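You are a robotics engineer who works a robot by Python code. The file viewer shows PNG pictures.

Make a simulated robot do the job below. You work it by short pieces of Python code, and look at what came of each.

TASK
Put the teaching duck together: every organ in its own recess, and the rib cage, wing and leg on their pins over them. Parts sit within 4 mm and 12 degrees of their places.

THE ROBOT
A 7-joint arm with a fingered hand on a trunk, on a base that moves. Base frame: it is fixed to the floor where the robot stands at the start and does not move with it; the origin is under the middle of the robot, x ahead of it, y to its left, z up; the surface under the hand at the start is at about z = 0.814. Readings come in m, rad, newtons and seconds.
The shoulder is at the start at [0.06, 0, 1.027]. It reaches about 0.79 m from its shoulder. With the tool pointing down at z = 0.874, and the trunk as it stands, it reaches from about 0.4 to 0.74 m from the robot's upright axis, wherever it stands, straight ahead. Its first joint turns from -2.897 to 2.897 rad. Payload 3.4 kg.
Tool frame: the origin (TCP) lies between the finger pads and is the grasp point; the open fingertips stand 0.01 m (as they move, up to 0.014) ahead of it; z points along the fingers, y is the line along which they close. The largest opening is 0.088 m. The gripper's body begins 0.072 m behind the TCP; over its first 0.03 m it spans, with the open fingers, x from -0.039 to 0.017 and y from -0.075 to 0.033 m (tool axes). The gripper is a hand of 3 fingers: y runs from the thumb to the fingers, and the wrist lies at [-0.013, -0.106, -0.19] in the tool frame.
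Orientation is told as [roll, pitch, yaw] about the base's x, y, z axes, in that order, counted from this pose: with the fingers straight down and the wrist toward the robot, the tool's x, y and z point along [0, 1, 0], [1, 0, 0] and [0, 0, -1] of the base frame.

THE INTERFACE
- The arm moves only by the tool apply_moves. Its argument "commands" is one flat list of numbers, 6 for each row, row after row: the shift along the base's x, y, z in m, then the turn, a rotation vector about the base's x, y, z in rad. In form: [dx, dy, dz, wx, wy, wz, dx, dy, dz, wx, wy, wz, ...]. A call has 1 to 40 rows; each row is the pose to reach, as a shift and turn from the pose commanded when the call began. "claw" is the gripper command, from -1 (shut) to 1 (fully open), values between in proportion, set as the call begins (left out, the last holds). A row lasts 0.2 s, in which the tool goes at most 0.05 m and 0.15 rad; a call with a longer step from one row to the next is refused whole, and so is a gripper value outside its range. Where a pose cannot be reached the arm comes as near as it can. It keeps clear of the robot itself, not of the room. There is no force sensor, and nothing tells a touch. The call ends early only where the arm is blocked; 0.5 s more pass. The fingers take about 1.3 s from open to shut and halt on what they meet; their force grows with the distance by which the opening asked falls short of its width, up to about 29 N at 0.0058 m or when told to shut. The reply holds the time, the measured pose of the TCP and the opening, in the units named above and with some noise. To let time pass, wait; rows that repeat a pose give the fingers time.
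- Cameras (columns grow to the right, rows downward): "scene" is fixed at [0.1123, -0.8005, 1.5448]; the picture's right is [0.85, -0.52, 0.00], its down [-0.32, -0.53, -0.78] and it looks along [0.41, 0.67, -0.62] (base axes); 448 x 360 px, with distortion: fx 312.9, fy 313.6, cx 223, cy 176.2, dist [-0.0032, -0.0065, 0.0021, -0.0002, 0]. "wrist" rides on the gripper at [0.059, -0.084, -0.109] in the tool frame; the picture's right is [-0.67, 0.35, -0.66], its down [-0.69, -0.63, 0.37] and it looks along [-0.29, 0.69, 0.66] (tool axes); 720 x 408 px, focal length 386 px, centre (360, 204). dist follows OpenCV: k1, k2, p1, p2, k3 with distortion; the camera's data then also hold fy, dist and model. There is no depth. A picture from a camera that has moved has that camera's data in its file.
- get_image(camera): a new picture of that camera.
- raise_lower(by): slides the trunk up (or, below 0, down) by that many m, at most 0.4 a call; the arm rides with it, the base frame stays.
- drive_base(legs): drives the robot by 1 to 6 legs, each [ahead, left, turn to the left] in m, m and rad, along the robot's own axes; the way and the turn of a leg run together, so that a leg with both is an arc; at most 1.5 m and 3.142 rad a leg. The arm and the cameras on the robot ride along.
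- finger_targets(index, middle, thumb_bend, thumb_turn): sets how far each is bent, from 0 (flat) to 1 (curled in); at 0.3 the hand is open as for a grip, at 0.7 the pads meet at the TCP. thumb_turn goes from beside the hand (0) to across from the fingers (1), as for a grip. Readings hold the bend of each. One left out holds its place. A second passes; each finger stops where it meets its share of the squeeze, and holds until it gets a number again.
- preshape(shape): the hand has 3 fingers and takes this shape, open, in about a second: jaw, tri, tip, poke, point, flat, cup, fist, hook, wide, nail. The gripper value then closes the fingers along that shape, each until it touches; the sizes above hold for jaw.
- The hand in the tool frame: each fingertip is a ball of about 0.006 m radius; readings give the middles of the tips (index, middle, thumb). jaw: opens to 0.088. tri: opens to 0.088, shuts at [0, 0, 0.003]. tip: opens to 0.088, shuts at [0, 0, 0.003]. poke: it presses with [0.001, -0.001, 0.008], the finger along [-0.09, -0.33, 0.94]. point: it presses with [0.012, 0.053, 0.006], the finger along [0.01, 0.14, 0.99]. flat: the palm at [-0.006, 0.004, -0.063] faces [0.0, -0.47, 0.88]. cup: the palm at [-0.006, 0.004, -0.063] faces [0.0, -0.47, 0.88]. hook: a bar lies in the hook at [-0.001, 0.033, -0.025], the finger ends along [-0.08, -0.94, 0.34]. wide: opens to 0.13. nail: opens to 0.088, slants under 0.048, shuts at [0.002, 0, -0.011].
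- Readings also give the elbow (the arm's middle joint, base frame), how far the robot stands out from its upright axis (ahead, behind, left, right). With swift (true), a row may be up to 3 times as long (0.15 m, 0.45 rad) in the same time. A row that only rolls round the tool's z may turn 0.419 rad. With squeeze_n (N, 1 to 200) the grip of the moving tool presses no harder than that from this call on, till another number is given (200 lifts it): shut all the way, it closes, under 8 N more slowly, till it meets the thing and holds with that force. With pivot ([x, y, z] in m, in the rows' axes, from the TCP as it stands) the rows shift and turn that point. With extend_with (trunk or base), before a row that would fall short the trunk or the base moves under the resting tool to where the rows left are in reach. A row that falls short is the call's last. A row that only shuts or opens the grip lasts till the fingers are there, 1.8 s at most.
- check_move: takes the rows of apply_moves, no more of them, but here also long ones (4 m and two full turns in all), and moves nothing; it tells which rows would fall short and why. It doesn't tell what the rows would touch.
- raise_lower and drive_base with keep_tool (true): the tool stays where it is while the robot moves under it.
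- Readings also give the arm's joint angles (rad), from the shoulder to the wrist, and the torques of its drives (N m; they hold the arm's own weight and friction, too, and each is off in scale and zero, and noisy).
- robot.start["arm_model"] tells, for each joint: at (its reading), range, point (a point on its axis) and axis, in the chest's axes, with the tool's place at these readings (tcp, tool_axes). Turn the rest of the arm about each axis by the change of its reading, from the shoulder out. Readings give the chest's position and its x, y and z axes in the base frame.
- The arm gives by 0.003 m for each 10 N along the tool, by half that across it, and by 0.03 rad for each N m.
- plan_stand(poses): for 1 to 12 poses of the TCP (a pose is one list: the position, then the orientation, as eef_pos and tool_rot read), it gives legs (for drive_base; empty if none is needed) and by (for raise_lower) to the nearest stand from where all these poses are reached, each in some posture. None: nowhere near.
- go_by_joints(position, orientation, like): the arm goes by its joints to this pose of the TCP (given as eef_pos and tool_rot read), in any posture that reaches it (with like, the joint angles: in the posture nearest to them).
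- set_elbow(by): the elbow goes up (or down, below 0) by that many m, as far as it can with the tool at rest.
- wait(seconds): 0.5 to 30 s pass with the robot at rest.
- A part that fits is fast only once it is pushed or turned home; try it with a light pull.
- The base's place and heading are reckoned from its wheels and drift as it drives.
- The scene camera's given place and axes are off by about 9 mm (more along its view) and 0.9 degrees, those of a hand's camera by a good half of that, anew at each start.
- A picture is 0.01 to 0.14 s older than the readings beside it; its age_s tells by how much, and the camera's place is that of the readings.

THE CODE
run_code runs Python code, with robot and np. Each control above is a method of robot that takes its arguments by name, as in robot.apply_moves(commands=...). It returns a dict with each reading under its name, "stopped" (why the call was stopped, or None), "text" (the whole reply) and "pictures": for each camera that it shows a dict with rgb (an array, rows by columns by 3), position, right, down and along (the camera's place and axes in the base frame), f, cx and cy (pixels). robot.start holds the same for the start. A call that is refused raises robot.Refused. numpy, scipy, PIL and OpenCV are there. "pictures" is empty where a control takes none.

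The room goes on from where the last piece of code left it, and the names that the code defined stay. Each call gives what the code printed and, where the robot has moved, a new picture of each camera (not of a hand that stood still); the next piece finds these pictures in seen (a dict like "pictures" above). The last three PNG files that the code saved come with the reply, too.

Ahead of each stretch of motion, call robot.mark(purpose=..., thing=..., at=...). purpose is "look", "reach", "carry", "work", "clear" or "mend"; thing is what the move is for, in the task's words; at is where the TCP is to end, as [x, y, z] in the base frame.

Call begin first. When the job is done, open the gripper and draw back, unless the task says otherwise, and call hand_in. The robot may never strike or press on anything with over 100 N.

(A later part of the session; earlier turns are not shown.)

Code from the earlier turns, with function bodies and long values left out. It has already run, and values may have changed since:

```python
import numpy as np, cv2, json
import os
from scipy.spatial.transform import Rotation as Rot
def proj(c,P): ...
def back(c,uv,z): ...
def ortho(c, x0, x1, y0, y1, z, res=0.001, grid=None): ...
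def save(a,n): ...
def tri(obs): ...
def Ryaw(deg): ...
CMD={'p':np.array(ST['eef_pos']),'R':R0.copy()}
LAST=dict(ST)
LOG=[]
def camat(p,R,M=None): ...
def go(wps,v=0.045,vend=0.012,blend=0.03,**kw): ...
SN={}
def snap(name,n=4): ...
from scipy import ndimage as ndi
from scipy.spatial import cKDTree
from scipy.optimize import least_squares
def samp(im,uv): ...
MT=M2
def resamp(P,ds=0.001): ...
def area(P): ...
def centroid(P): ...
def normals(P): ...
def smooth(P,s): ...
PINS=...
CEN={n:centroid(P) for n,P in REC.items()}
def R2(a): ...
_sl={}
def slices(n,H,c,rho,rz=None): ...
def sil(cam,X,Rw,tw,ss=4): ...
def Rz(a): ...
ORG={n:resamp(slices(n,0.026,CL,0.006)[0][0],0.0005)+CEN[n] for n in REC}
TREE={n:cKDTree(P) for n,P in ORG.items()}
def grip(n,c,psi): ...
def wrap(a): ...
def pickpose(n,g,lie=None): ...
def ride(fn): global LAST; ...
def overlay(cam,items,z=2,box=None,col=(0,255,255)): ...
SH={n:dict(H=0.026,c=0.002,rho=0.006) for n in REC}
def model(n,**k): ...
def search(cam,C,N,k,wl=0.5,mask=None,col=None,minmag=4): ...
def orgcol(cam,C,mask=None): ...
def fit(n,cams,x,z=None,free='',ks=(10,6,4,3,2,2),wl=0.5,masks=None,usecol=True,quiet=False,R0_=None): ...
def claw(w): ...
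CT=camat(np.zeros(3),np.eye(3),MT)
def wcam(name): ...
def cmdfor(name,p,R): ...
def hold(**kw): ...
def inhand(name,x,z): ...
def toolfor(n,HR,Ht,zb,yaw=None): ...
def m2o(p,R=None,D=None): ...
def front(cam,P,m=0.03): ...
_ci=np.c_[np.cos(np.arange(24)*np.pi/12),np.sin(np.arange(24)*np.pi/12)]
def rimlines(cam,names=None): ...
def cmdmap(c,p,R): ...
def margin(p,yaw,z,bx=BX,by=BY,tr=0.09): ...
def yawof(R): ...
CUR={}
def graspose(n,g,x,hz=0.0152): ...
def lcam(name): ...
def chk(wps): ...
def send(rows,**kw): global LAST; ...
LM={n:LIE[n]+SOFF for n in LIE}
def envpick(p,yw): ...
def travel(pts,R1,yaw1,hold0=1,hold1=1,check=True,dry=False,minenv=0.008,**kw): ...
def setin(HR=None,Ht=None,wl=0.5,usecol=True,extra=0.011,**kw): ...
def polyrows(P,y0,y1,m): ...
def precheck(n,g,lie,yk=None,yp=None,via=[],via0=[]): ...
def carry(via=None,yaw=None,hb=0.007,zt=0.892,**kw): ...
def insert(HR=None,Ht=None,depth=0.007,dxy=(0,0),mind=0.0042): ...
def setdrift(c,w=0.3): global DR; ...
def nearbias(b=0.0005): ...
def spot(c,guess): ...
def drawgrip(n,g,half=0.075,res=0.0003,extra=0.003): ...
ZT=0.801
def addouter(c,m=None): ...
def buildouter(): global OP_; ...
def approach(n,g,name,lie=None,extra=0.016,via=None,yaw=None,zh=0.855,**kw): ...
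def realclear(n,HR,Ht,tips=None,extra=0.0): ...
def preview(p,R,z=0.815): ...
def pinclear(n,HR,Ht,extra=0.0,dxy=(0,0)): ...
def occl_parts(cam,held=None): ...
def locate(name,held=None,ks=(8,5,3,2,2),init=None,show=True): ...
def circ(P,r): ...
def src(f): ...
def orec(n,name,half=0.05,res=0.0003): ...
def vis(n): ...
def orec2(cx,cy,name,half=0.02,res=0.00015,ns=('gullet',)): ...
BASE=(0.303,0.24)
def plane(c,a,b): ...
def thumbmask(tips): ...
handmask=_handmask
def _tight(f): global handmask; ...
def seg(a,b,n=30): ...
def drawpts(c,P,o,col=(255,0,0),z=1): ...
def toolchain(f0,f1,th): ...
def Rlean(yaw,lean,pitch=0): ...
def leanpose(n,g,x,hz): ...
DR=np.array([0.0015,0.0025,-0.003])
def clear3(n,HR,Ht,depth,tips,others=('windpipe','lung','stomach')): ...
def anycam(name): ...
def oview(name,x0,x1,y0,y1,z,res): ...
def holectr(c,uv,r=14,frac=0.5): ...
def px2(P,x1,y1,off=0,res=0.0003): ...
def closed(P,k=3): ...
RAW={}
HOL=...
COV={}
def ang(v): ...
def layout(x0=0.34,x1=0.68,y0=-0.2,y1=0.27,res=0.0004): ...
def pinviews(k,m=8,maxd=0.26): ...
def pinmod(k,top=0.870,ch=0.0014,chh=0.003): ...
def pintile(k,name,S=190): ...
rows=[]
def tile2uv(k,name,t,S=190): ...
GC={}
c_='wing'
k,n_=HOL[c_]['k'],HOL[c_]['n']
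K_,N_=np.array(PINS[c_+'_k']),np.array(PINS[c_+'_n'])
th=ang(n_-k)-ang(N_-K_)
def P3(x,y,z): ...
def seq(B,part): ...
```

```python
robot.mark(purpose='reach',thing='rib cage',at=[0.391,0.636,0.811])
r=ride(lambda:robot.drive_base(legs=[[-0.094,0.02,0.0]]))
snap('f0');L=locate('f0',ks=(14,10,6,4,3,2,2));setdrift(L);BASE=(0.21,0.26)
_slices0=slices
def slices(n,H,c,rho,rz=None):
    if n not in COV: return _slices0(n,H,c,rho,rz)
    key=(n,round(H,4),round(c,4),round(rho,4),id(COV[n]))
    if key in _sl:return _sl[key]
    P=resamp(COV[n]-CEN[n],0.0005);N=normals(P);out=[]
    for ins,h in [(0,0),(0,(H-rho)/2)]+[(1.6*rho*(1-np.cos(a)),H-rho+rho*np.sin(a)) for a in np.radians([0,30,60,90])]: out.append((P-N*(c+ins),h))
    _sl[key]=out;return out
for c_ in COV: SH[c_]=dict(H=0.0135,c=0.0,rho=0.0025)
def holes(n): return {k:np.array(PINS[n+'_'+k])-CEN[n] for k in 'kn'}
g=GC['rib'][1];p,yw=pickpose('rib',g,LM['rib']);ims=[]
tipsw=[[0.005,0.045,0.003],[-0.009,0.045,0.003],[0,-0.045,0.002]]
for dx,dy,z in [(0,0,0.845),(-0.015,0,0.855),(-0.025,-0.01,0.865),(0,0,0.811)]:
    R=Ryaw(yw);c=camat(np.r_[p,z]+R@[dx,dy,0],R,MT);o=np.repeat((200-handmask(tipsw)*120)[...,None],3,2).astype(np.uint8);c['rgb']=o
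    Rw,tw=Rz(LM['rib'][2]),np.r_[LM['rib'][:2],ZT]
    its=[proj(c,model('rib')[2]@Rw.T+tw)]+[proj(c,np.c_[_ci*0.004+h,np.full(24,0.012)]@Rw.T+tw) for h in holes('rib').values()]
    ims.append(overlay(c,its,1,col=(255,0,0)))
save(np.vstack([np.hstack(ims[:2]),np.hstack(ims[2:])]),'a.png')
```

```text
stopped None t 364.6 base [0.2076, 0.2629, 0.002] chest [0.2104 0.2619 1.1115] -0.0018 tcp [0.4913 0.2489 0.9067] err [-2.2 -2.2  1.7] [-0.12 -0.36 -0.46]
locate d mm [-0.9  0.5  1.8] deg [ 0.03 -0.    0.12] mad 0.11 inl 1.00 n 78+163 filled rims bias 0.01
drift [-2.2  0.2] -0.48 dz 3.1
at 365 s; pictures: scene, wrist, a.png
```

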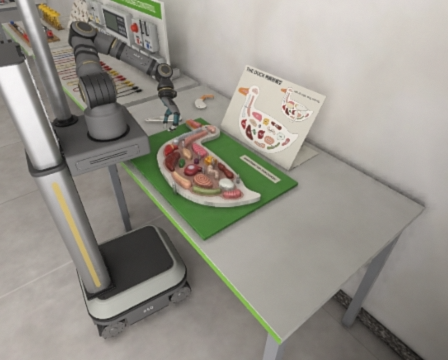

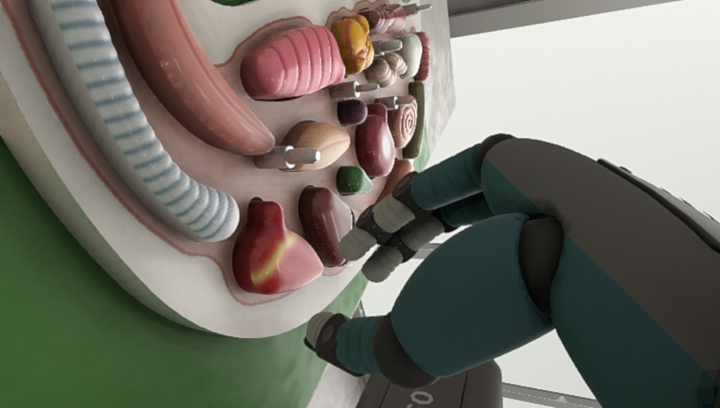

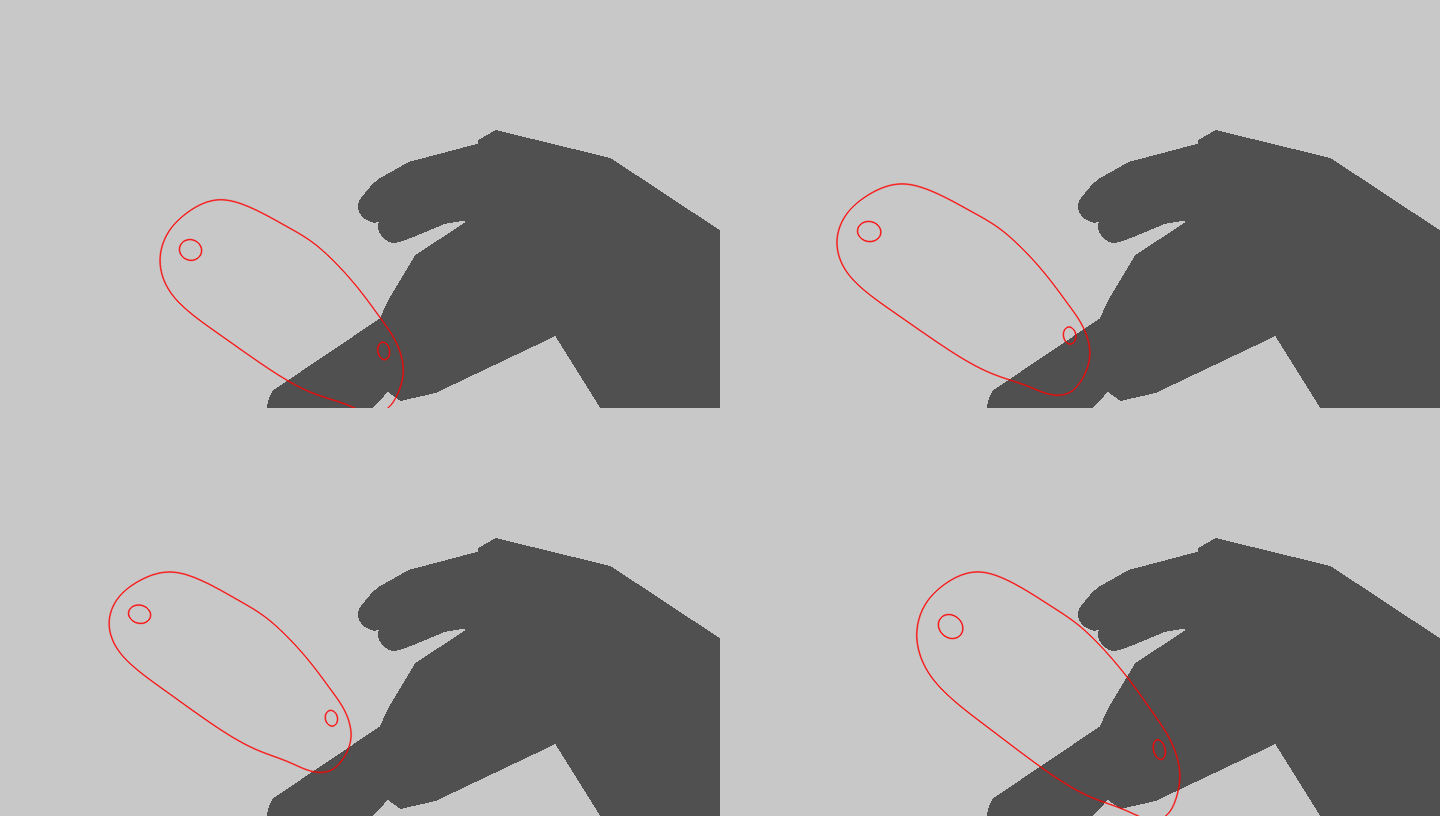

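```python
def capproach(n,g,label,via,yaw,off=(-0.025,-0.008),zh=0.862,extra=0.02):
    x=np.r_[m2o(np.r_[LM[n][:2],0])[:2],LM[n][2]-DR[2]];p,yw=pickpose(n,g,x);yw=yaw+wrap(yw-yaw);R=Ryaw(yw)
    CUR.clear();CUR.update(n=n,g=g,x=x,label=label);robot.mark(purpose='reach',thing=label,at=[float(p[0]),float(p[1]),0.811])
    ph=np.r_[p,zh]+R@[off[0],off[1],0];d=ph-via[-1];d[2]=0;d/=np.linalg.norm(d)
    travel(via+[ph+[0,0,0.014]-d*0.012,ph],R,yw,hold0=0,hold1=1,claw=claw(g['w']+extra));snap(n+'_h');CUR['hov']=n+'_h';return wcam(n+'_h')
def holepx(cam,n,Rw,tw,zm=0.0115): return {k:proj(cam,Rw@np.r_[h,zm]+tw) for k,h in holes(n).items()}
DR=np.array([-0.002,0.0015,-0.002])
cam=capproach('rib',GC['rib'][1],'rib cage',[P3(0.475,0.40,0.908),P3(0.41,0.56,0.90)],-81)
x=CUR['x'];Rw,tw=Rz(x[2]),np.r_[x[:2],ZT];print(holepx(cam,'rib',Rw,tw))
save(overlay(cam,[sil(cam,model('rib'),Rw,tw)[0]],3.5,(80,130,400,408)),'a.png')
```

```text
rows 13 env 233 yaw -75>-81
t 368.3 at [0.366  0.6372 0.8635] err [-1.2 -0.3  1.5] [ 0.2 -0.4 -0.6] w 0.0808 q [-1.9  1.1 -0.7  1.4  0.4  1.5  2.6] chest z 1.1111
{'k': array([328.88885549, 310.08638736]), 'n': array([130.96251827, 207.26332395])}
at 368 s; pictures: scene, wrist, a.png
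```

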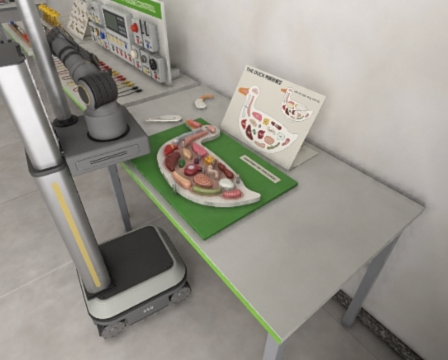

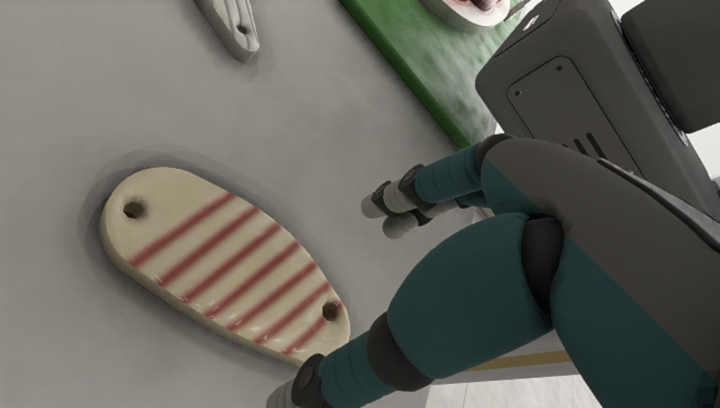

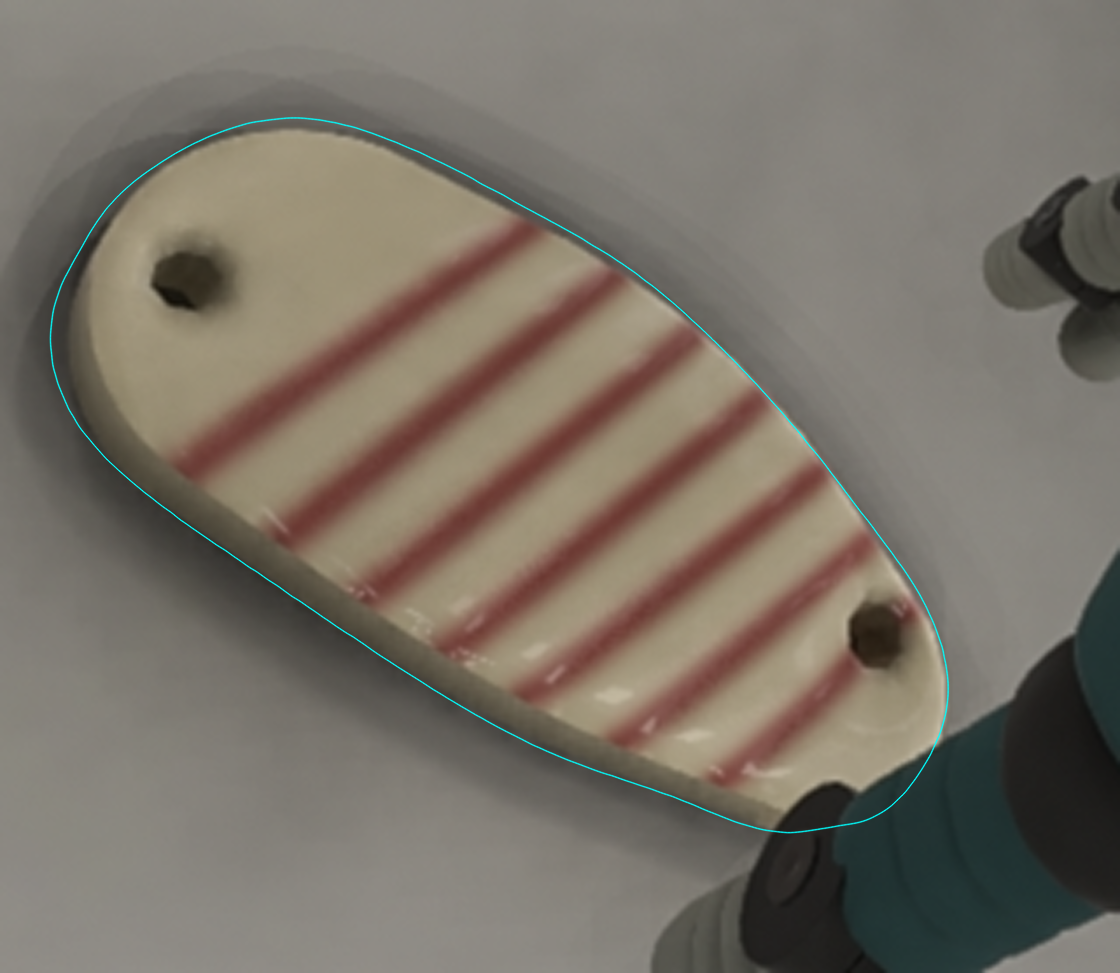

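```python
def edgealong(cam,P3,N2,k=5,sign=-1,ch=0):
    C=proj(cam,P3);T=proj(cam,P3+np.c_[-N2[:,1],N2[:,0],0*N2[:,0]]*1e-4)-C;T/=np.linalg.norm(T,axis=1)[:,None];N=np.c_[T[:,1],-T[:,0]]
    N*=np.sign(((proj(cam,P3+np.c_[N2,0*N2[:,0]]*1e-4)-C)*N).sum(1))[:,None];t=np.arange(-k,k+.01,0.25)
    return C,N,t,samp(cam['rgb'].astype(np.float32),C[:,None]+N[:,None]*t[None,:,None])
O=COV['rib']-CEN['rib'];O=O@R2(x[2]).T+x[:2];NO=normals(O);v=cam['position'][:2]-O;near=(NO*v).sum(1)/np.linalg.norm(v,axis=1)>0.7
C,N,t,pr=edgealong(cam,np.c_[O,np.full(len(O),ZT+0.0055)][near],NO[near],k=18)
save(cv2.resize(np.clip((pr-40)*1.8,0,255).astype(np.uint8),None,fx=5,fy=6,interpolation=cv2.INTER_CUBIC),'a.png')
ims=[]
for k,h in holes('rib').items():
    q=R2(x[2])@h+x[:2];o=ortho(cam,q[0]-0.009,q[0]+0.009,q[1]-0.009,q[1]+0.009,ZT+0.011,0.00004);ims.append(o);print(k,q)
save(np.hstack(ims),'b.png')
```

```text
k [0.34580209 0.61602632]
n [0.44035693 0.65414814]
at 368 s; pictures: a.png, b.png
```

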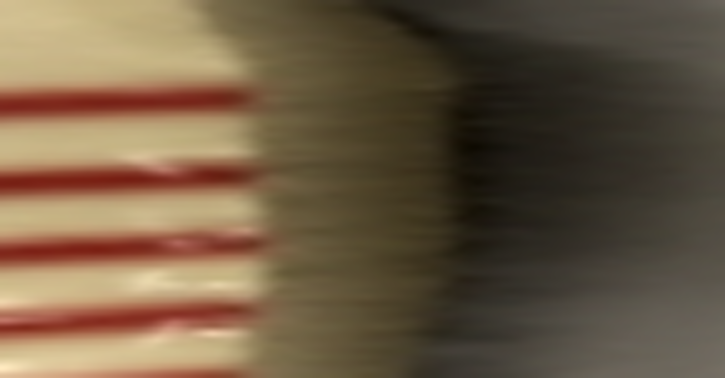

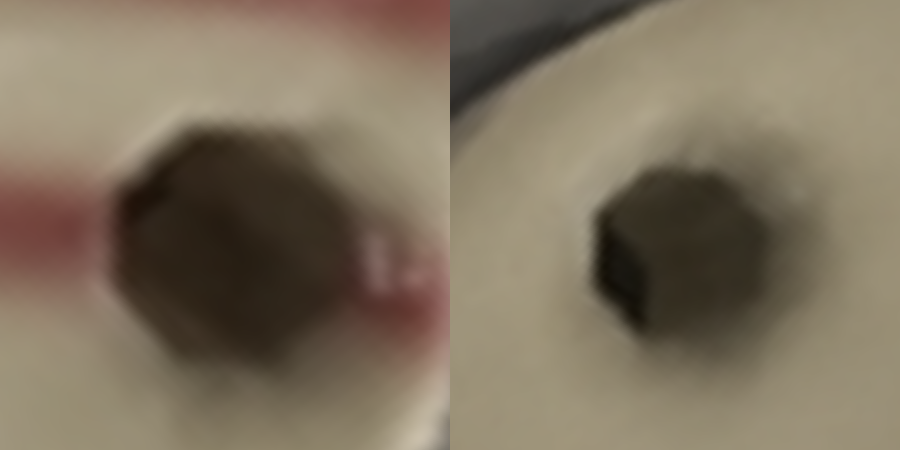

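```python
Pn=np.c_[O,np.full(len(O),ZT)][near];ppm=((proj(cam,Pn)-proj(cam,Pn+[0,0,0.01]))*N).sum(1)/10;print('px per mm',np.round(ppm[::8],2))
gr=ndi.gaussian_filter1d(ndi.gaussian_filter1d(pr[...,0],2,axis=0),2,axis=1,order=1)
for i in range(12,len(C),8):
    a=np.argmin(np.where(t<-1,gr[i],0));b=np.argmin(np.where(t>1,gr[i],0));print(i,t[a],t[b],'wall mm %.1f'%((t[b]-t[a])/ppm[i]))
def octa(c,W,phi,m=5):
    a=phi+np.arange(8)*np.pi/4;n=np.c_[np.cos(a),np.sin(a)];tt=np.c_[-n[:,1],n[:,0]];s=np.linspace(-.3,.3,m)*W*np.tan(np.pi/8)
    return (c+n[:,None]*W/2+tt[:,None]*s[None,:,None]).reshape(-1,2),np.repeat(n,m,0)
def fithole(cam,c,W,z,phi=None,freeW=True):
    best=None
    for ph in ([phi] if phi is not None else np.radians([0,11,22,33])):
        p=np.array([c[0],c[1],W,ph])
        for k in (4,2.5,2,1.5):
            P,N2=octa(p[:2],p[2],p[3]);C,N,t,pr=edgealong(cam,np.c_[P,np.full(len(P),z)],N2,k=k+1);g=ndi.gaussian_filter1d(pr[...,0]/ (ndi.gaussian_filter1d(pr[...,0],4,axis=1)+30),1.6,axis=1,order=1)
            i=(g*np.exp(-.5*(t/k/1.2)**2))[:,2:-2].argmax(1)+2;j=np.arange(len(C));a,b,c_=g[j,i-1],g[j,i],g[j,i+1];E=C+N*(t[i]+0.25*np.clip(0.5*(a-c_)/np.minimum(a-2*b+c_,-1e-9),-1,1))[:,None];w=np.clip(b/np.percentile(b,70),0,1)
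            so=least_squares(lambda q:np.r_[((proj(cam,np.c_[octa(q[:2],q[2],q[3])[0],np.full(len(P),z)])-E)*N).sum(1)*w,(q[2]-W)*(1e3 if freeW else 1e5)],p,loss='soft_l1',f_scale=0.4,x_scale=[1e-4,1e-4,1e-4,0.05]);p=so.x
        if best is None or so.cost<best[0]:best=(so.cost,p)
    return best[1]
def showhole(cam,p,z,half=0.009,res=0.00005):
    o=ortho(cam,p[0]-half,p[0]+half,p[1]-half,p[1]+half,z,res);a=p[3]+np.pi/8+np.arange(8)*np.pi/4;V=p[:2]+np.c_[np.cos(a),np.sin(a)]*p[2]/2/np.cos(np.pi/8)
    for zz,col in((z,(0,255,255)),(z-HW,(255,255,0))):
        Q=back(cam,proj(cam,np.c_[V,np.full(8,zz)]),z);cv2.polylines(o,[np.round(np.c_[(p[1]+half-Q[:,1])/res,(p[0]+half-Q[:,0])/res]).astype(np.int32)],True,col,1,cv2.LINE_AA)
    return o
HW=0.010;HD={'k':0.0098,'n':0.0068};ims=[];H_={}
for k,h in holes('rib').items():
    q=R2(x[2])@h+x[:2];q=back(cam,holectr(cam,proj(cam,np.r_[q,ZT+HW]),16),ZT+HW)[:2];p=fithole(cam,q,HD[k],ZT+HW);H_[k]=p;print(k,np.round(p[:3],5),np.degrees(p[3]));ims.append(showhole(cam,p,ZT+HW))
print('spacing',np.linalg.norm(H_['k'][:2]-H_['n'][:2]));save(np.hstack(ims),'b.png');os.remove('a.png')
```

```text
px per mm [0.82 0.94 0.93 0.9  0.89 0.87 0.85 0.82]
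12 -5.75 4.5 wall mm 10.9
20 -5.5 4.25 wall mm 10.7
28 -9.0 4.25 wall mm 14.8
36 -5.0 4.5 wall mm 10.8
44 -5.0 4.0 wall mm 10.4
52 -5.0 3.0 wall mm 9.5
60 -5.75 2.25 wall mm 10.0
k [0.34448 0.61496 0.00947] -2.9650788506380685
n [0.43939 0.6535  0.00681] 41.77945748858131
spacing 0.1024341689343958
at 368 s; pictures: b.png
```

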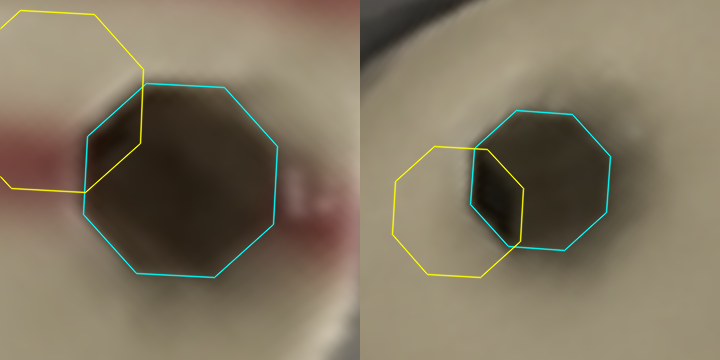

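```python
HW=0.0105;HD={'k':0.0096,'n':0.0068}
for c_ in COV: SH[c_]=dict(H=0.013,c=0.0,rho=0.0025)
PHI={}
def poseholes(n,cam,x,guess=None):
    H_={};ims=[]
    for k,h in holes(n).items():
        uv=proj(cam,np.r_[R2(x[2])@h+x[:2],ZT+HW]) if guess is None else np.array(guess[k],float)
        q=back(cam,holectr(cam,uv,16),ZT+HW)[:2];p=fithole(cam,q,HD[k],ZT+HW);H_[k]=p;ims.append(showhole(cam,p,ZT+HW))
    h=holes(n);th=ang(H_['n'][:2]-H_['k'][:2])-ang(h['n']-h['k']);t=(H_['n'][:2]+H_['k'][:2])/2-R2(th)@(h['n']+h['k'])/2;x1=np.r_[t,x[2]+np.radians(wrap(np.degrees(th-x[2])))]
    PHI[n]={k:H_[k][3]-x1[2] for k in 'kn'}
    print('spacing %.1f vs %.1f'%(np.linalg.norm(H_['k'][:2]-H_['n'][:2])*1e3,np.linalg.norm(h['n']-h['k'])*1e3),'W',[round(H_[k][2]*1e3,1) for k in 'kn'],'moved',np.round((x1-x)[:2]*1e3,1),round(np.degrees(x1[2]-x[2]),2));save(np.hstack(ims),'b.png');return x1
def lumsearch(cam,C,N,k,mk):
    t=np.arange(-k-1.5,k+1.51,0.25);pr=samp(cam['rgb'].astype(np.float32),C[:,None]+N[:,None]*t[None,:,None]);pr=ndi.gaussian_filter1d(pr,2.0,axis=0,mode='wrap')
    g=ndi.gaussian_filter1d(pr,2.2,axis=1,order=1)*4;return t,g
def refoutline(n,cams,xs,ks=(6,4,3,2),wl=1.0,usecol=False):
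    for k in ks:
        O=COV[n]-CEN[n];NO=normals(O);w=np.zeros(len(O));s=np.zeros(len(O))
        for cam,x in zip(cams,xs):
            Rw,tw=Rz(x[2]),np.r_[x[:2],ZT];C,N,XS=sil(cam,model(n),Rw,tw);E,ok,b=search(cam,C,N,k,wl,cam['mask'],orgcol(cam,C,cam['mask']) if usecol else None,minmag=2.5)
            ok&=(XS[:,2]<0.0003)|(XS[:,2]>HW-0.0003);i=cKDTree(O).query(XS[:,:2])[1];P=XS@Rw.T+tw;J=((proj(cam,P+np.c_[NO[i],0*NO[i,0]]@Rw.T*1e-4)-proj(cam,P))*N).sum(1)/1e-4
            ok&=J>500;ww=np.clip(b/8,0,1)*(J/2000)**2;w+=np.bincount(i[ok],ww[ok],len(O));s+=np.bincount(i[ok],(((E-C)*N).sum(1)/J*ww)[ok],len(O))
        P=COV[n]+NO*(smooth(s,k*0.8+1)/(smooth(w,k*0.8+1)+0.02))[:,None];P=resamp(P,0.001);COV[n]=2*smooth(P,1.5)-smooth(smooth(P,1.5),1.5);_sl.clear()
    ORG[n]=resamp(COV[n],0.0005);TREE[n]=cKDTree(ORG[n])
n='rib';x=poseholes(n,cam,CUR['x']);CUR['x']=x
refoutline(n,[cam],[x],ks=(5,3,2,2),wl=0.6)
Rw,tw=Rz(x[2]),np.r_[x[:2],ZT];save(overlay(cam,[sil(cam,model(n),Rw,tw)[0],(proj(cam,model(n)[2]@Rw.T+tw),(255,255,0))],3.5,(80,150,380,390)),'a.png')
g0=CUR['g'];g=grip(n,g0['c'],g0['psi']);g.update(a=g0['a']);print(g);CUR['g']=g
```

```text
spacing 102.1 vs 102.0 W [np.float64(9.4), np.float64(6.8)] moved [-1.1 -0.6] 0.14
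{'c': array([0.53312795, 0.14128729]), 'psi': np.float64(3.0892327760299634), 'w': np.float64(0.057801356585078886), 't': array([ 0.03466808,  0.03513328, -0.03490068]), 'ang': array([ 5.85192116, -3.7852256 , -8.47205311]), 'a': 177}
at 368 s; pictures: b.png, a.png
```

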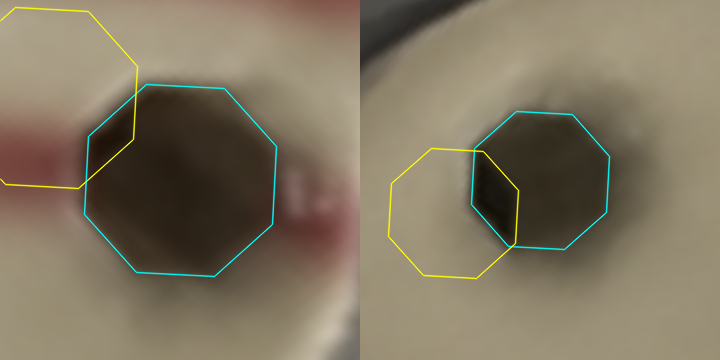

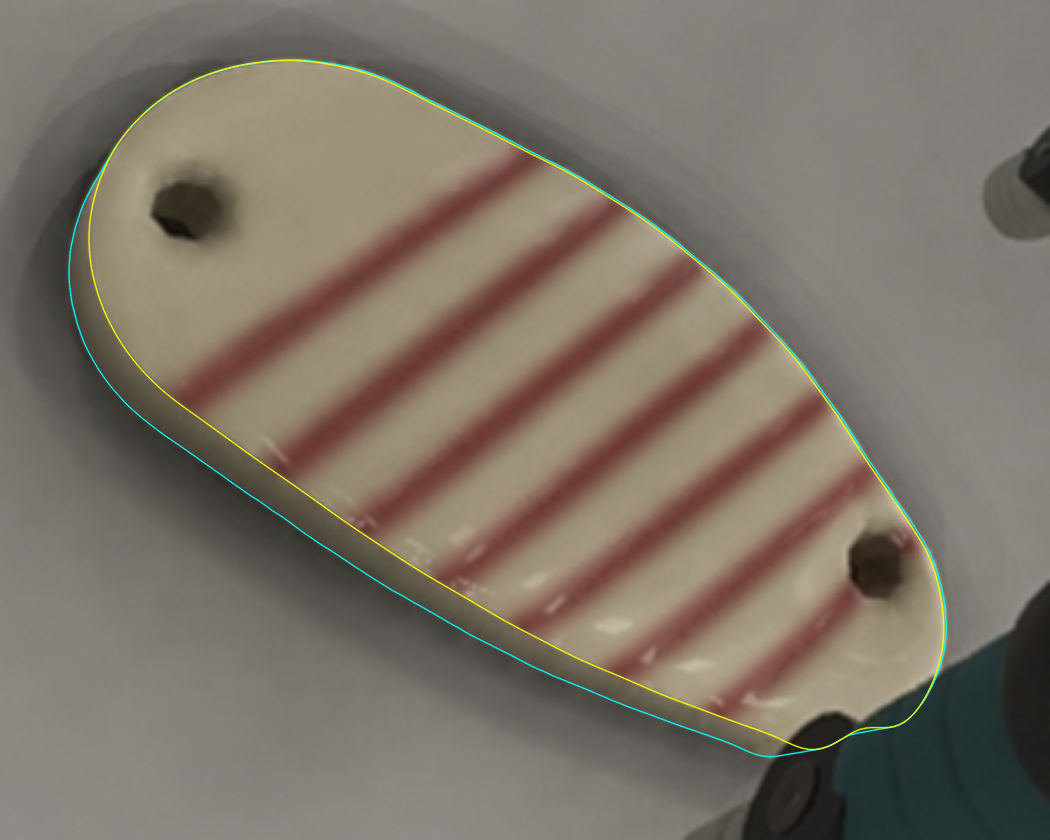

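```python
Hh=cv2.convexHull((COV[n]*1e3).astype(np.float32))[:,0].astype(float)/1e3;P=resamp(Hh,0.001);P=P if area(P)>0 else P[::-1];COV[n]=2*smooth(P,1.5)-smooth(smooth(P,1.5),1.5);_sl.clear();ORG[n]=resamp(COV[n],0.0005);TREE[n]=cKDTree(ORG[n])
def cgrasp(sq=14,hz=0.0062):
    n,g=CUR['n'],CUR['g'];p,yw=graspose(n,g,CUR['x'],hz);pg,Rg=cmdfor(CUR['hov'],p,Ryaw(yw))
    go([(pg+[0,0,0.022],Rg),(pg,Rg)],v=0.03,blend=0.012)
    hold(claw=-1,squeeze_n=sq);snap(n+'_g');return wcam(n+'_g')
cam=cgrasp();os.remove('b.png')
cam['mask']=thumbmask(LAST['fingertips']);x1,z,s=fit(n,[cam],CUR['x'],ks=(10,6,4,3,2),wl=0.6,usecol=False)
Rw,tw=Rz(x1[2]),np.r_[x1[:2],ZT];print(np.round((x1-CUR['x'])*[1e3,1e3,57.3],2),LAST['fingertips'])
a=np.pi/8+np.arange(8)*np.pi/4
def octv(n,k,z): a=PHI[n][k]+np.pi/8+np.arange(8)*np.pi/4;return np.c_[holes(n)[k]+np.c_[np.cos(a),np.sin(a)]*HD[k]/2/np.cos(np.pi/8),np.full(8,z)]
save(overlay(cam,[sil(cam,model(n),Rw,tw)[0]]+[proj(cam,octv(n,k,HW)@Rw.T+tw) for k in 'kn'],4,(170,140,430,408)),'a.png')
```

```text
t 369.8 at [0.3918 0.6324 0.812 ] err [-2.1 -1.2  3. ] [ 0.3 -0.6 -0.6] w 0.0808 q [-1.8  1.2 -0.7  1.3  0.4  1.4  2.6] chest z 1.1111
t 371.7 at [0.3917 0.6323 0.8118] err [-2.2 -1.3  2.8] [ 0.3 -0.6 -0.6] w 0.0566 q [-1.8  1.2 -0.7  1.3  0.4  1.4  2.6] chest z 1.1111
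rib xy [0.3908 0.6364] th 101.7 z 0.8010 {'H': 13.0, 'c': 0.0, 'rho': 2.5} mad 0.32 inl 0.98 n 454
[-0.13  2.67 -0.46] [[0.0054, 0.0312, 0.003], [-0.0092, 0.0331, 0.0035], [-0.0005, -0.0373, 0.0031]]
at 372 s; pictures: scene, wrist, a.png
```

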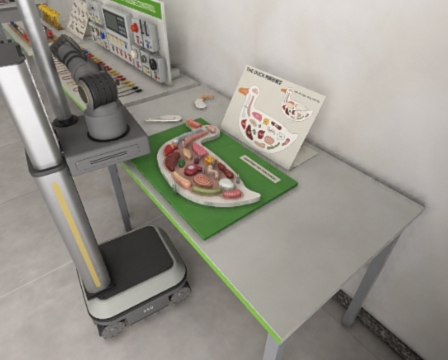

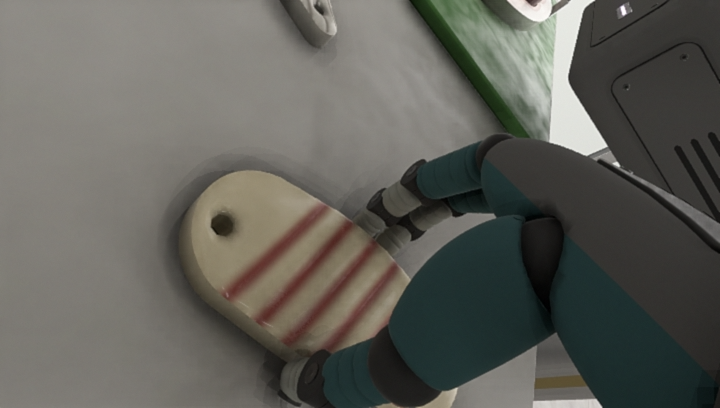

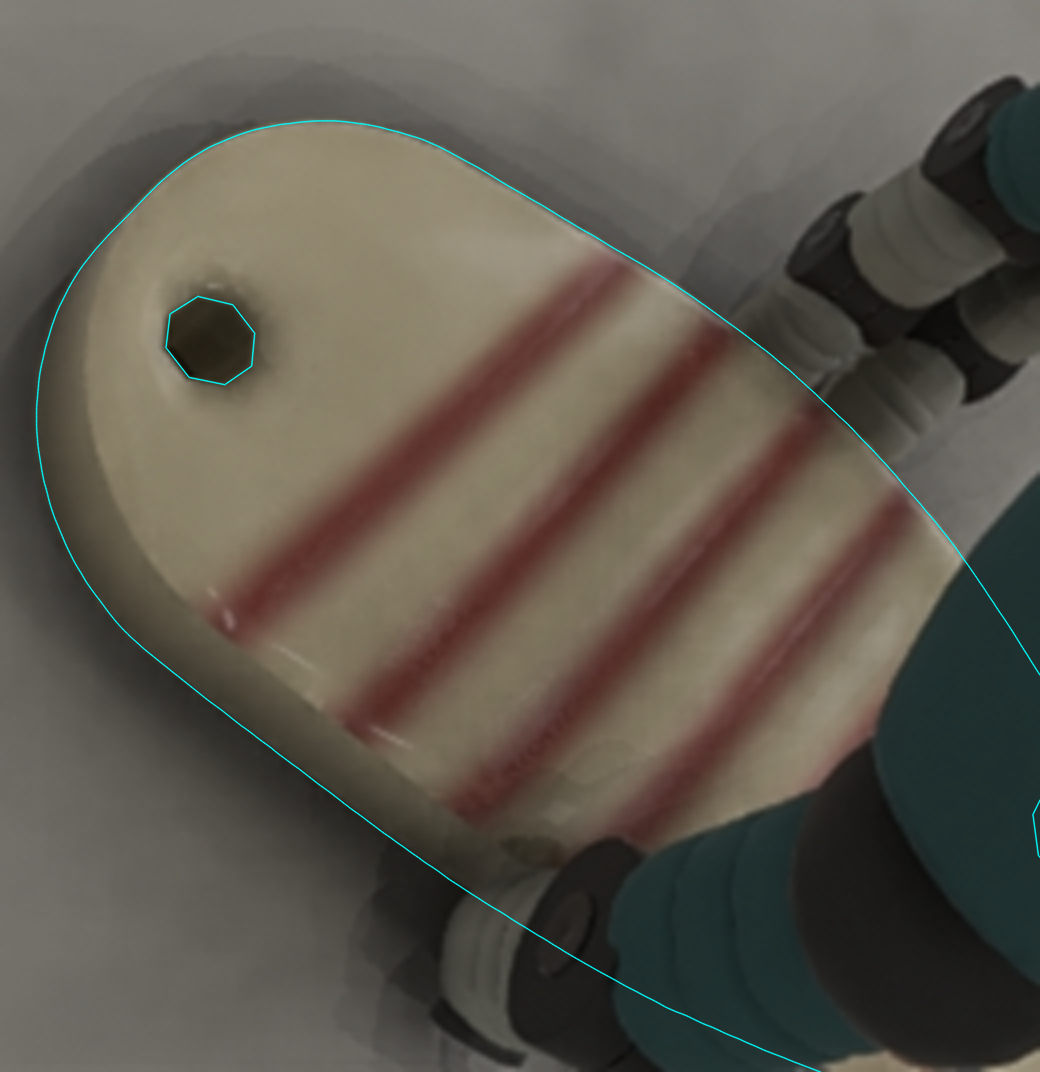

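```python
ZS,ZP=0.854,0.870
def crefit(n,name,HR,Ht,ks=(4,3,2,2),wl=0.6,usecol=False,sd=(.001,.001,.0008,.015,.025,.03),bias=None,quiet=False,extra=None):
    cam=dict(CT);cam['rgb']=SN[name]['rgb'];tips=np.array(SN[name]['read']['fingertips']);mk=cv2.dilate(thumbmask(tips),np.ones((5,5),np.uint8));X=model(n);d=np.zeros(6)
    if extra is not None: mk=mk|extra
    def pose(d):
        Q=Rot.from_rotvec(d[3:6]).as_matrix();g=np.array([0,0,0.003]);return Q@HR,Q@(Ht-g)+g+d[:3]
    for k in ks:
        R,t=pose(d);C,N,XS=sil(cam,X,R,t);E,ok,b=search(cam,C,N,k+0.5,wl,mk,orgcol(cam,C,mk) if usecol else None,minmag=3);E=E-(C-proj(cam,XS@R.T+t));XS,N,E=XS[ok],N[ok],E[ok]
        dens=np.array([len(a) for a in cKDTree(XS).query_ball_point(XS,0.02)]);w=np.clip(np.median(dens)/dens,0.5,4)*0.4
        for hk,h in holes(n).items():
            P,N2=octa(h,HD[hk],PHI[n][hk]);P=np.c_[P,np.full(len(P),HW)];Ch=proj(cam,P@R.T+t)
            if samp(mk,Ch).max()>0.01 or Ch[:,1].max()>400: continue
            T=proj(cam,(P+np.c_[-N2[:,1],N2[:,0],0*N2[:,0]]*1e-4)@R.T+t)-Ch;T/=np.linalg.norm(T,axis=1)[:,None];Nh=np.c_[T[:,1],-T[:,0]];Nh*=np.sign(((Ch-Ch.mean(0))*Nh).sum(1))[:,None]
            tt=np.arange(-k-1,k+1.01,0.25);pr=samp(cam['rgb'][...,0].astype(np.float32),Ch[:,None]+Nh[:,None]*tt[None,:,None]);g=ndi.gaussian_filter1d(pr/(ndi.gaussian_filter1d(pr,4,axis=1)+30),1.6,axis=1,order=1)
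            i=(g*np.exp(-.5*(tt/k/1.2)**2))[:,2:-2].argmax(1)+2;j=np.arange(len(Ch));a,b,c_=g[j,i-1],g[j,i],g[j,i+1];Eh=Ch+Nh*(tt[i]+0.25*np.clip(0.5*(a-c_)/np.minimum(a-2*b+c_,-1e-9),-1,1))[:,None]
            XS=np.vstack([XS,P]);N=np.vstack([N,Nh]);E=np.vstack([E,Eh]);w=np.r_[w,np.clip(b/np.percentile(b,70),0,1)**2*1.5]
        w=np.r_[w,np.ones(6)]
        def res(d):
            R,t=pose(d);return np.r_[((proj(cam,XS@R.T+t)-E)*N).sum(1),d/np.array(sd)*1.5]
        def loss(z):
            f=max(0.8,k/3)**2;r=np.array([f*np.log1p(z/f),1/(1+z/f),-1/f/(1+z/f)**2]);r[0,-6:]=z[-6:];r[1,-6:]=1;r[2,-6:]=0;return r*w
        so=least_squares(res,d,loss=loss,x_scale=0.001);d=so.x
    r=so.fun[:-6];R,t=pose(d)
    if not quiet:print('in hand change mm',np.round(d[:3]*1e3,1),'deg',np.round(np.degrees(d[3:6]),1),'tip h',np.round(((tips-t)@R)[:,2]*1e3,1),'mad %.2f inl %.2f n %d'%(np.median(np.abs(r)),np.mean(np.abs(r)<1),len(r)))
    return R,t
def creport(n,L,HR,Ht):
    q,Q=L['tool'];s=''
    for k,h in holes(n).items():
        P=q+Q@(HR@np.r_[h,0]+Ht);s+=' %s: off %s over shoulder %.1f;'%(k,np.round((P[:2]-PINS[n+'_'+k])*1e3,1),(P[2]-ZS)*1e3)
    print(n,s,'rot',np.round(np.degrees(Rot.from_matrix(Q@HR).as_rotvec()),1))
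def cshow(L,n,HR,Ht,f='o.png',z=3.2):
    C=sil(CT,model(n),HR,Ht)[0];lo=np.maximum(C.min(0)-45,0);hi=np.minimum(C.max(0)+25,[720,408]);o=dict(L);o['rgb']=(255*(L['rgb']/255.)**0.8).astype(np.uint8)
    its=rimlines(L)+[(C,(255,255,0))]+[(proj(CT,octv(n,k,HW)@HR.T+Ht),(255,255,0)) for k in 'kn']
    for k,p in PINS.items():
        X=pinmod(k)[2]+np.r_[p,0]
        if front(L,X).all():its.append((proj(L,X),(0,255,0)))
    save(overlay(o,its,z,(*lo,*hi)),f)
def ccarry(via,yaw,hb=0.005):
    n,HR,Ht=CUR['n'],CUR['HR'],CUR['Ht'];pp,Rp=m2o(*toolfor(n,HR,Ht,ZP+hb));pp[2]-=0.002;yw=yaw+wrap(np.degrees(np.arctan2(Rp[1,1],Rp[0,1]))-yaw);p0=CMD['p'].copy()
    robot.mark(purpose='carry',thing=CUR['label'],at=[float(a) for a in pp-[0,0,hb+ZP-ZS]]);d=via[0]-p0;d[2]=0;d/=np.linalg.norm(d);e=pp-via[-1];e[2]=0;e/=np.linalg.norm(e)
    travel([p0+[0,0,0.04],np.r_[(p0+d*0.035)[:2],0.895]]+via+[np.r_[(pp-e*0.012)[:2],0.915],pp+[0,0,0.012],pp],Rp,yw,hold0=1,hold1=2)
def clook(name,ks=(10,6,4,3,2,2),**kw):
    n=CUR['n'];snap(name);CUR['re']=crefit(n,name,*CUR.get('re',(CUR['HR'],CUR['Ht'])),**kw);L=locate(name,(n,*CUR['re']),ks=ks);CUR['L']=L
    creport(n,L,CUR['HR'],CUR['Ht']);creport(n,L,*CUR['re']);cshow(L,n,*CUR['re']);return L
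HR,Ht=inhand('rib_g',x1,ZT);print(Ht);R1,t1=crefit(n,'rib_g',HR,Ht,ks=(2,2));CUR.update(HR=HR,Ht=Ht,xg=x1,g0=(R1,t1))
os.remove('a.png');DR=np.array([-0.002,0.0005,-0.005])
ccarry([P3(0.475,0.54,0.918),P3(0.535,0.37,0.92)],-183);L=clook('rib_o',ks=(14,10,6,4,3,2,2))
```

```text
[-0.00088701 -0.00408129  0.0095829 ]
in hand change mm [0.1 0.3 0.5] deg [ 0.1 -0.2 -0.1] tip h [7.1 6.4 7. ] mad 0.13 inl 0.98 n 556
rows 18 env 203 yaw -80>-182
t 376.6 at [0.5288 0.1398 0.8844] err [-2.8 -1.2  1.8] [-0.4 -0.1 -0.3] w 0.0519 q [-0.6  1.  -1.1  1.9  0.6  1.4  2.4] chest z 1.1122
in hand change mm [-0.2  1.   0.9] deg [ 0.2 -2.   0.3] tip h [8.4 6.1 7.7] mad 0.16 inl 0.99 n 551
locate d mm [2.2 0.1 1.3] deg [ 0.   -0.02  0.09] mad 0.09 inl 1.00 n 26+165 filled rims bias 0.00
rib  k: off [-0.1 -0.3] over shoulder 21.2; n: off [-0.5 -0.3] over shoulder 22.0; rot [-0.4 -0.1 -0.3]
rib  k: off [-0.8  0.2] over shoulder 22.0; n: off [-1.8  0.1] over shoulder 19.3; rot [ 1.6 -0.4 -0.6]
at 377 s; pictures: scene, wrist, o.png
```

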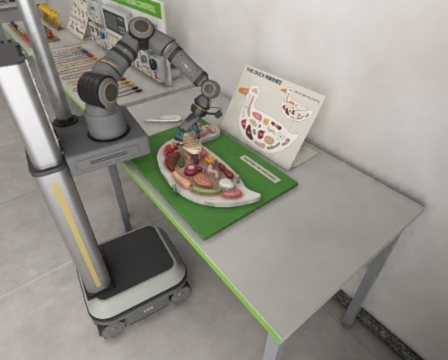

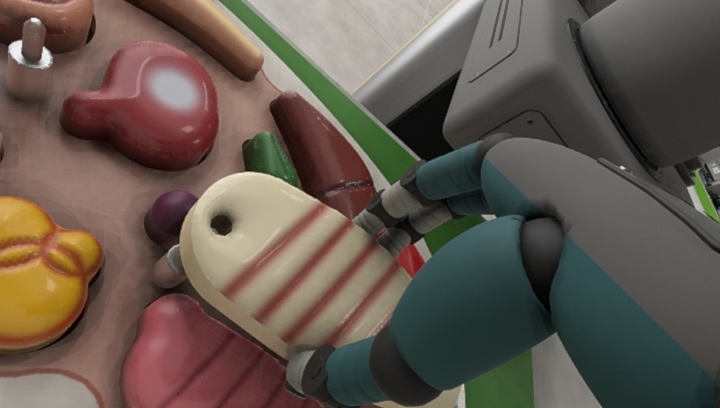

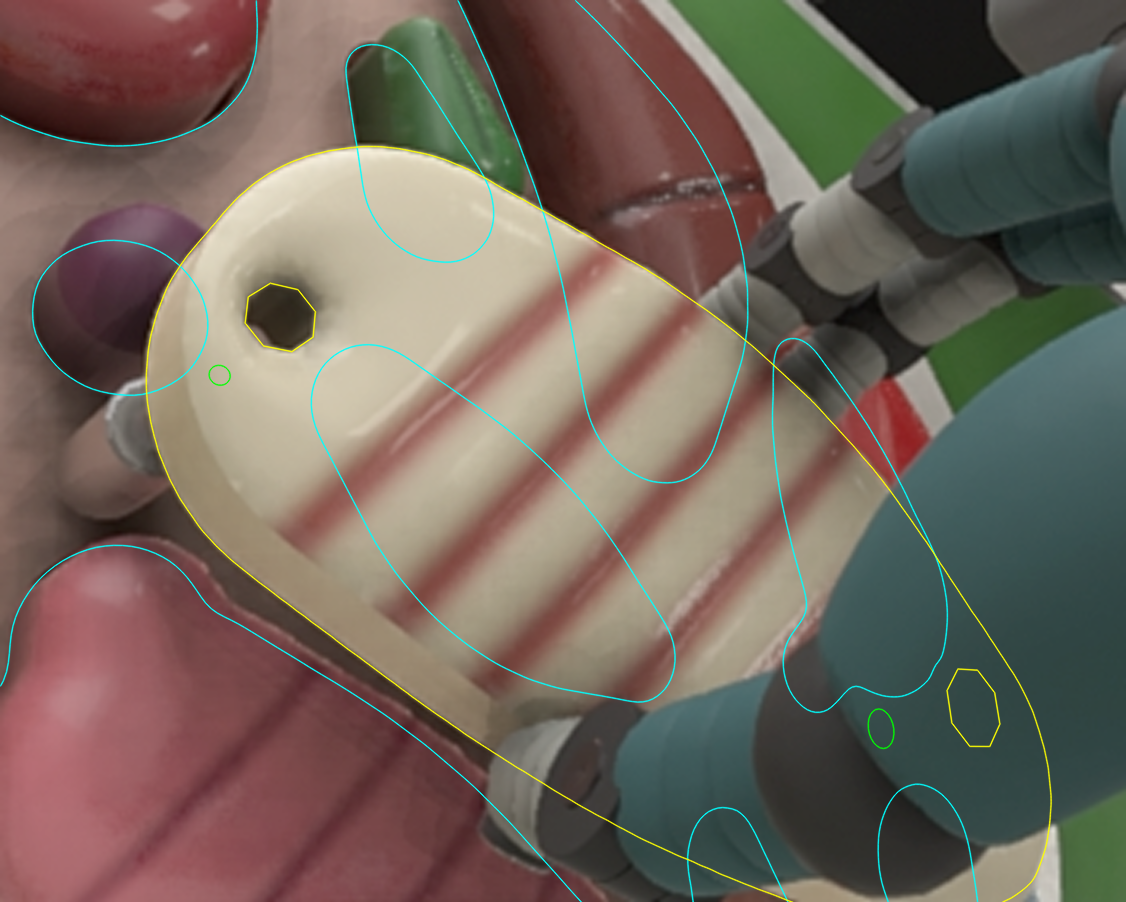

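```python
def cdiff(Ro=None):
    Ro,to=CUR['re'] if Ro is None else Ro;Rg,tg=CUR['g0'];Q=Ro@Rg.T;return Q@CUR['HR'],Q@(CUR['Ht']-tg)+to
def cdown(zs,HR,Ht,L=None,dxy=(0,0)):
    n=CUR['n'];L=L or CUR['L'];rows=[]
    for z in zs:
        p,R=toolfor(n,HR,Ht,z);p[:2]+=dxy;rows.append(cmdmap(L,p,R))
    send(rows)
Rd,td=cdiff();creport(n,L,Rd,td);print(LAST['fingertips'])
setdrift(L);cdown([ZP+0.003,ZP+0.0015,ZP-0.0015,ZP-0.005],Rd,td)
prev=CUR['re'];L=clook('rib_i',ks=(5,3,2,2));creport(n,L,*cdiff())
```

```text
rib  k: off [-0.4  0.2] over shoulder 22.4; n: off [-1.5  0.1] over shoulder 19.9; rot [ 1.5 -0.3 -0.7]
[[0.0051, 0.0304, 0.0024], [-0.0109, 0.0303, 0.0039], [-0.0003, -0.0338, 0.0027]]
drift [-2.4  0.3] -0.37 dz 2.6
t 377.9 at [0.5305 0.1393 0.8735] err [-2.2 -1.8  1.1] [-0.3 -0.2 -0.5] w 0.0518 q [-0.6  1.  -1.1  1.9  0.6  1.4  2.4] chest z 1.1122
in hand change mm [ 0.4  0.  -0. ] deg [ 0.  -1.   0.6] tip h [8.5 6.  7.6] mad 0.14 inl 1.00 n 558
locate d mm [3.3 1.  0.9] deg [ 0.01 -0.05  0.2 ] mad 0.15 inl 0.99 n 16+155 filled rims bias -0.00
rib  k: off [ 1.7 -0.4] over shoulder 9.7; n: off [ 2.2 -0.3] over shoulder 12.7; rot [-1.7  0.1  0.3]
rib  k: off [ 1.5 -0.2] over shoulder 11.4; n: off [ 0.4 -0.3] over shoulder 9.3; rot [ 1.3 -0.3 -0.6]
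rib  k: off [ 1.8 -0.1] over shoulder 11.8; n: off [ 0.6 -0.3] over shoulder 9.9; rot [ 1.1 -0.3 -0.7]
at 378 s; pictures: scene, wrist, o.png
```

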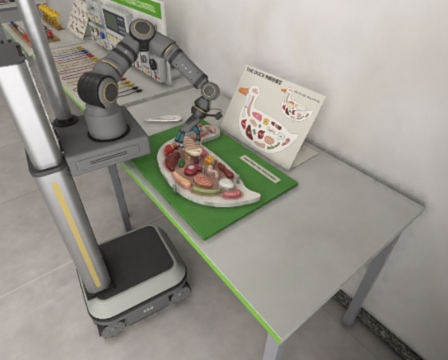

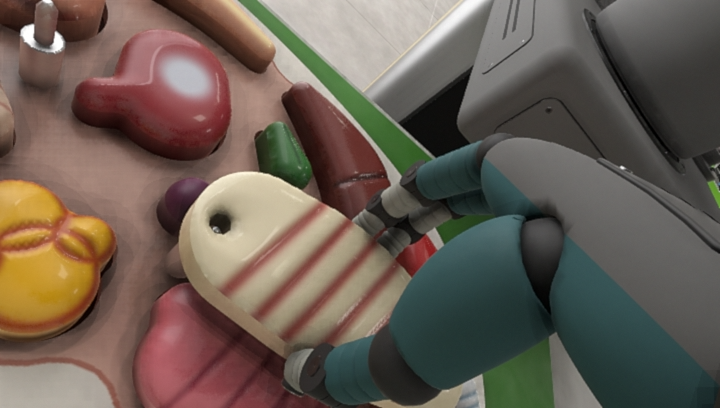

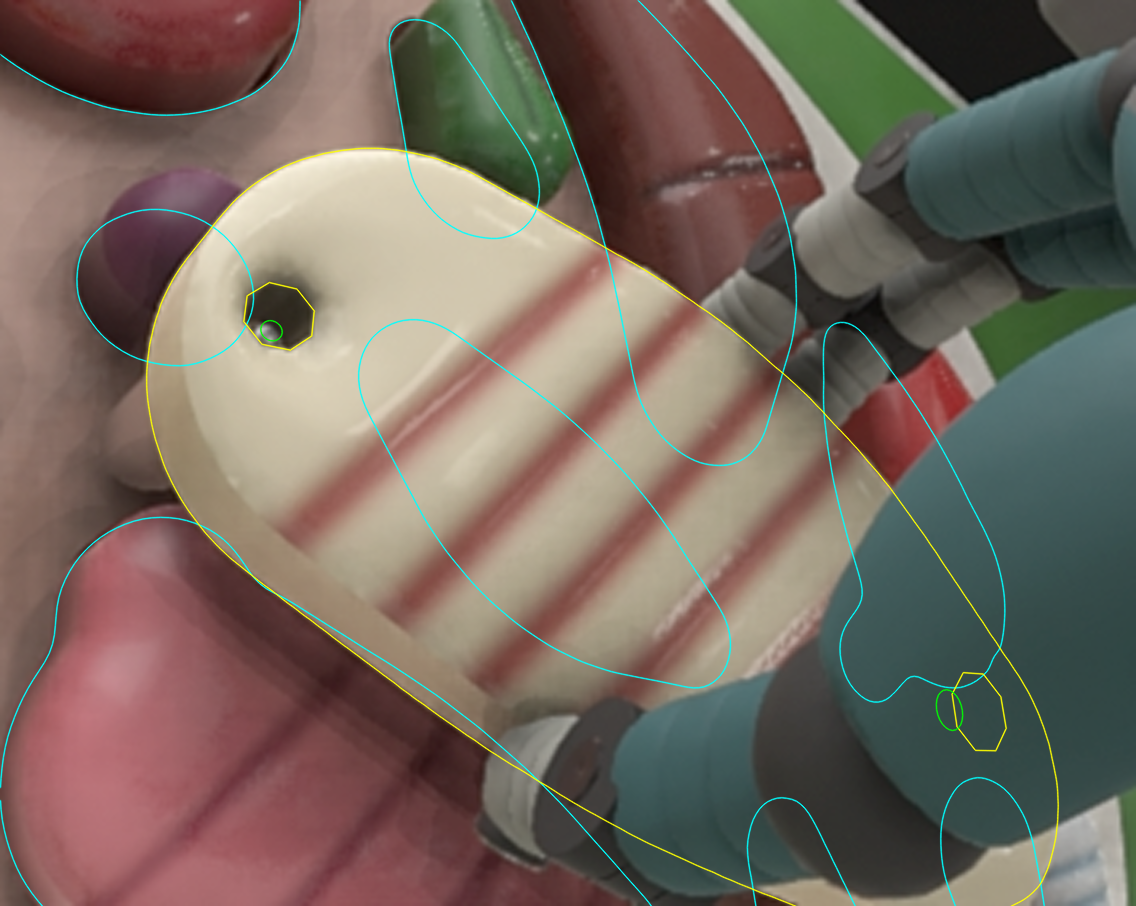

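```python
Rm_=Rot.from_matrix([Rd,cdiff()[0]]).mean().as_matrix();tm=(td+cdiff()[1])/2
cdown([ZP-0.008,ZP-0.012,ZS+0.0005,ZS-0.0015],Rm_,tm,dxy=(0.0002,0))
L=clook('rib_p',ks=(5,3,2,2));creport(n,L,*cdiff());print(LAST['joint torques'],LOG[-2]['joint torques'])
```

```text
t 378.9 at [0.5294 0.1388 0.8638] err [-2.3 -2.5  3.7] [-0.2 -0.2 -0.2] w 0.0515 q [-0.6  1.1 -1.   1.9  0.6  1.3  2.4] chest z 1.1123
in hand change mm [-0.1 -0.4 -0.2] deg [0.  0.4 0. ] tip h [7.5 6.8 7.5] mad 0.15 inl 0.97 n 552
locate d mm [3.1 1.2 1.2] deg [ 0.   -0.04  0.15] mad 0.13 inl 1.00 n 15+152 filled rims bias -0.01
rib  k: off [-0.3 -0.3] over shoulder -1.8; n: off [1.3 0.1] over shoulder 2.2; rot [-2.4  0.4  0.9]
rib  k: off [-0.  0.] over shoulder -0.3; n: off [-0.  0.] over shoulder -0.7; rot [ 0.2 -0.   0. ]
rib  k: off [0.3 0.1] over shoulder 0.0; n: off [0.2 0.1] over shoulder -0.1; rot [ 0.1  0.1 -0.1]
[0.59, -6.92, -4.84, -0.88, -0.42, 0.23, 0.17] [-0.38, -7.78, -5.32, -1.93, -0.31, 0.27, 0.17]
at 379 s; pictures: scene, wrist, o.png
```

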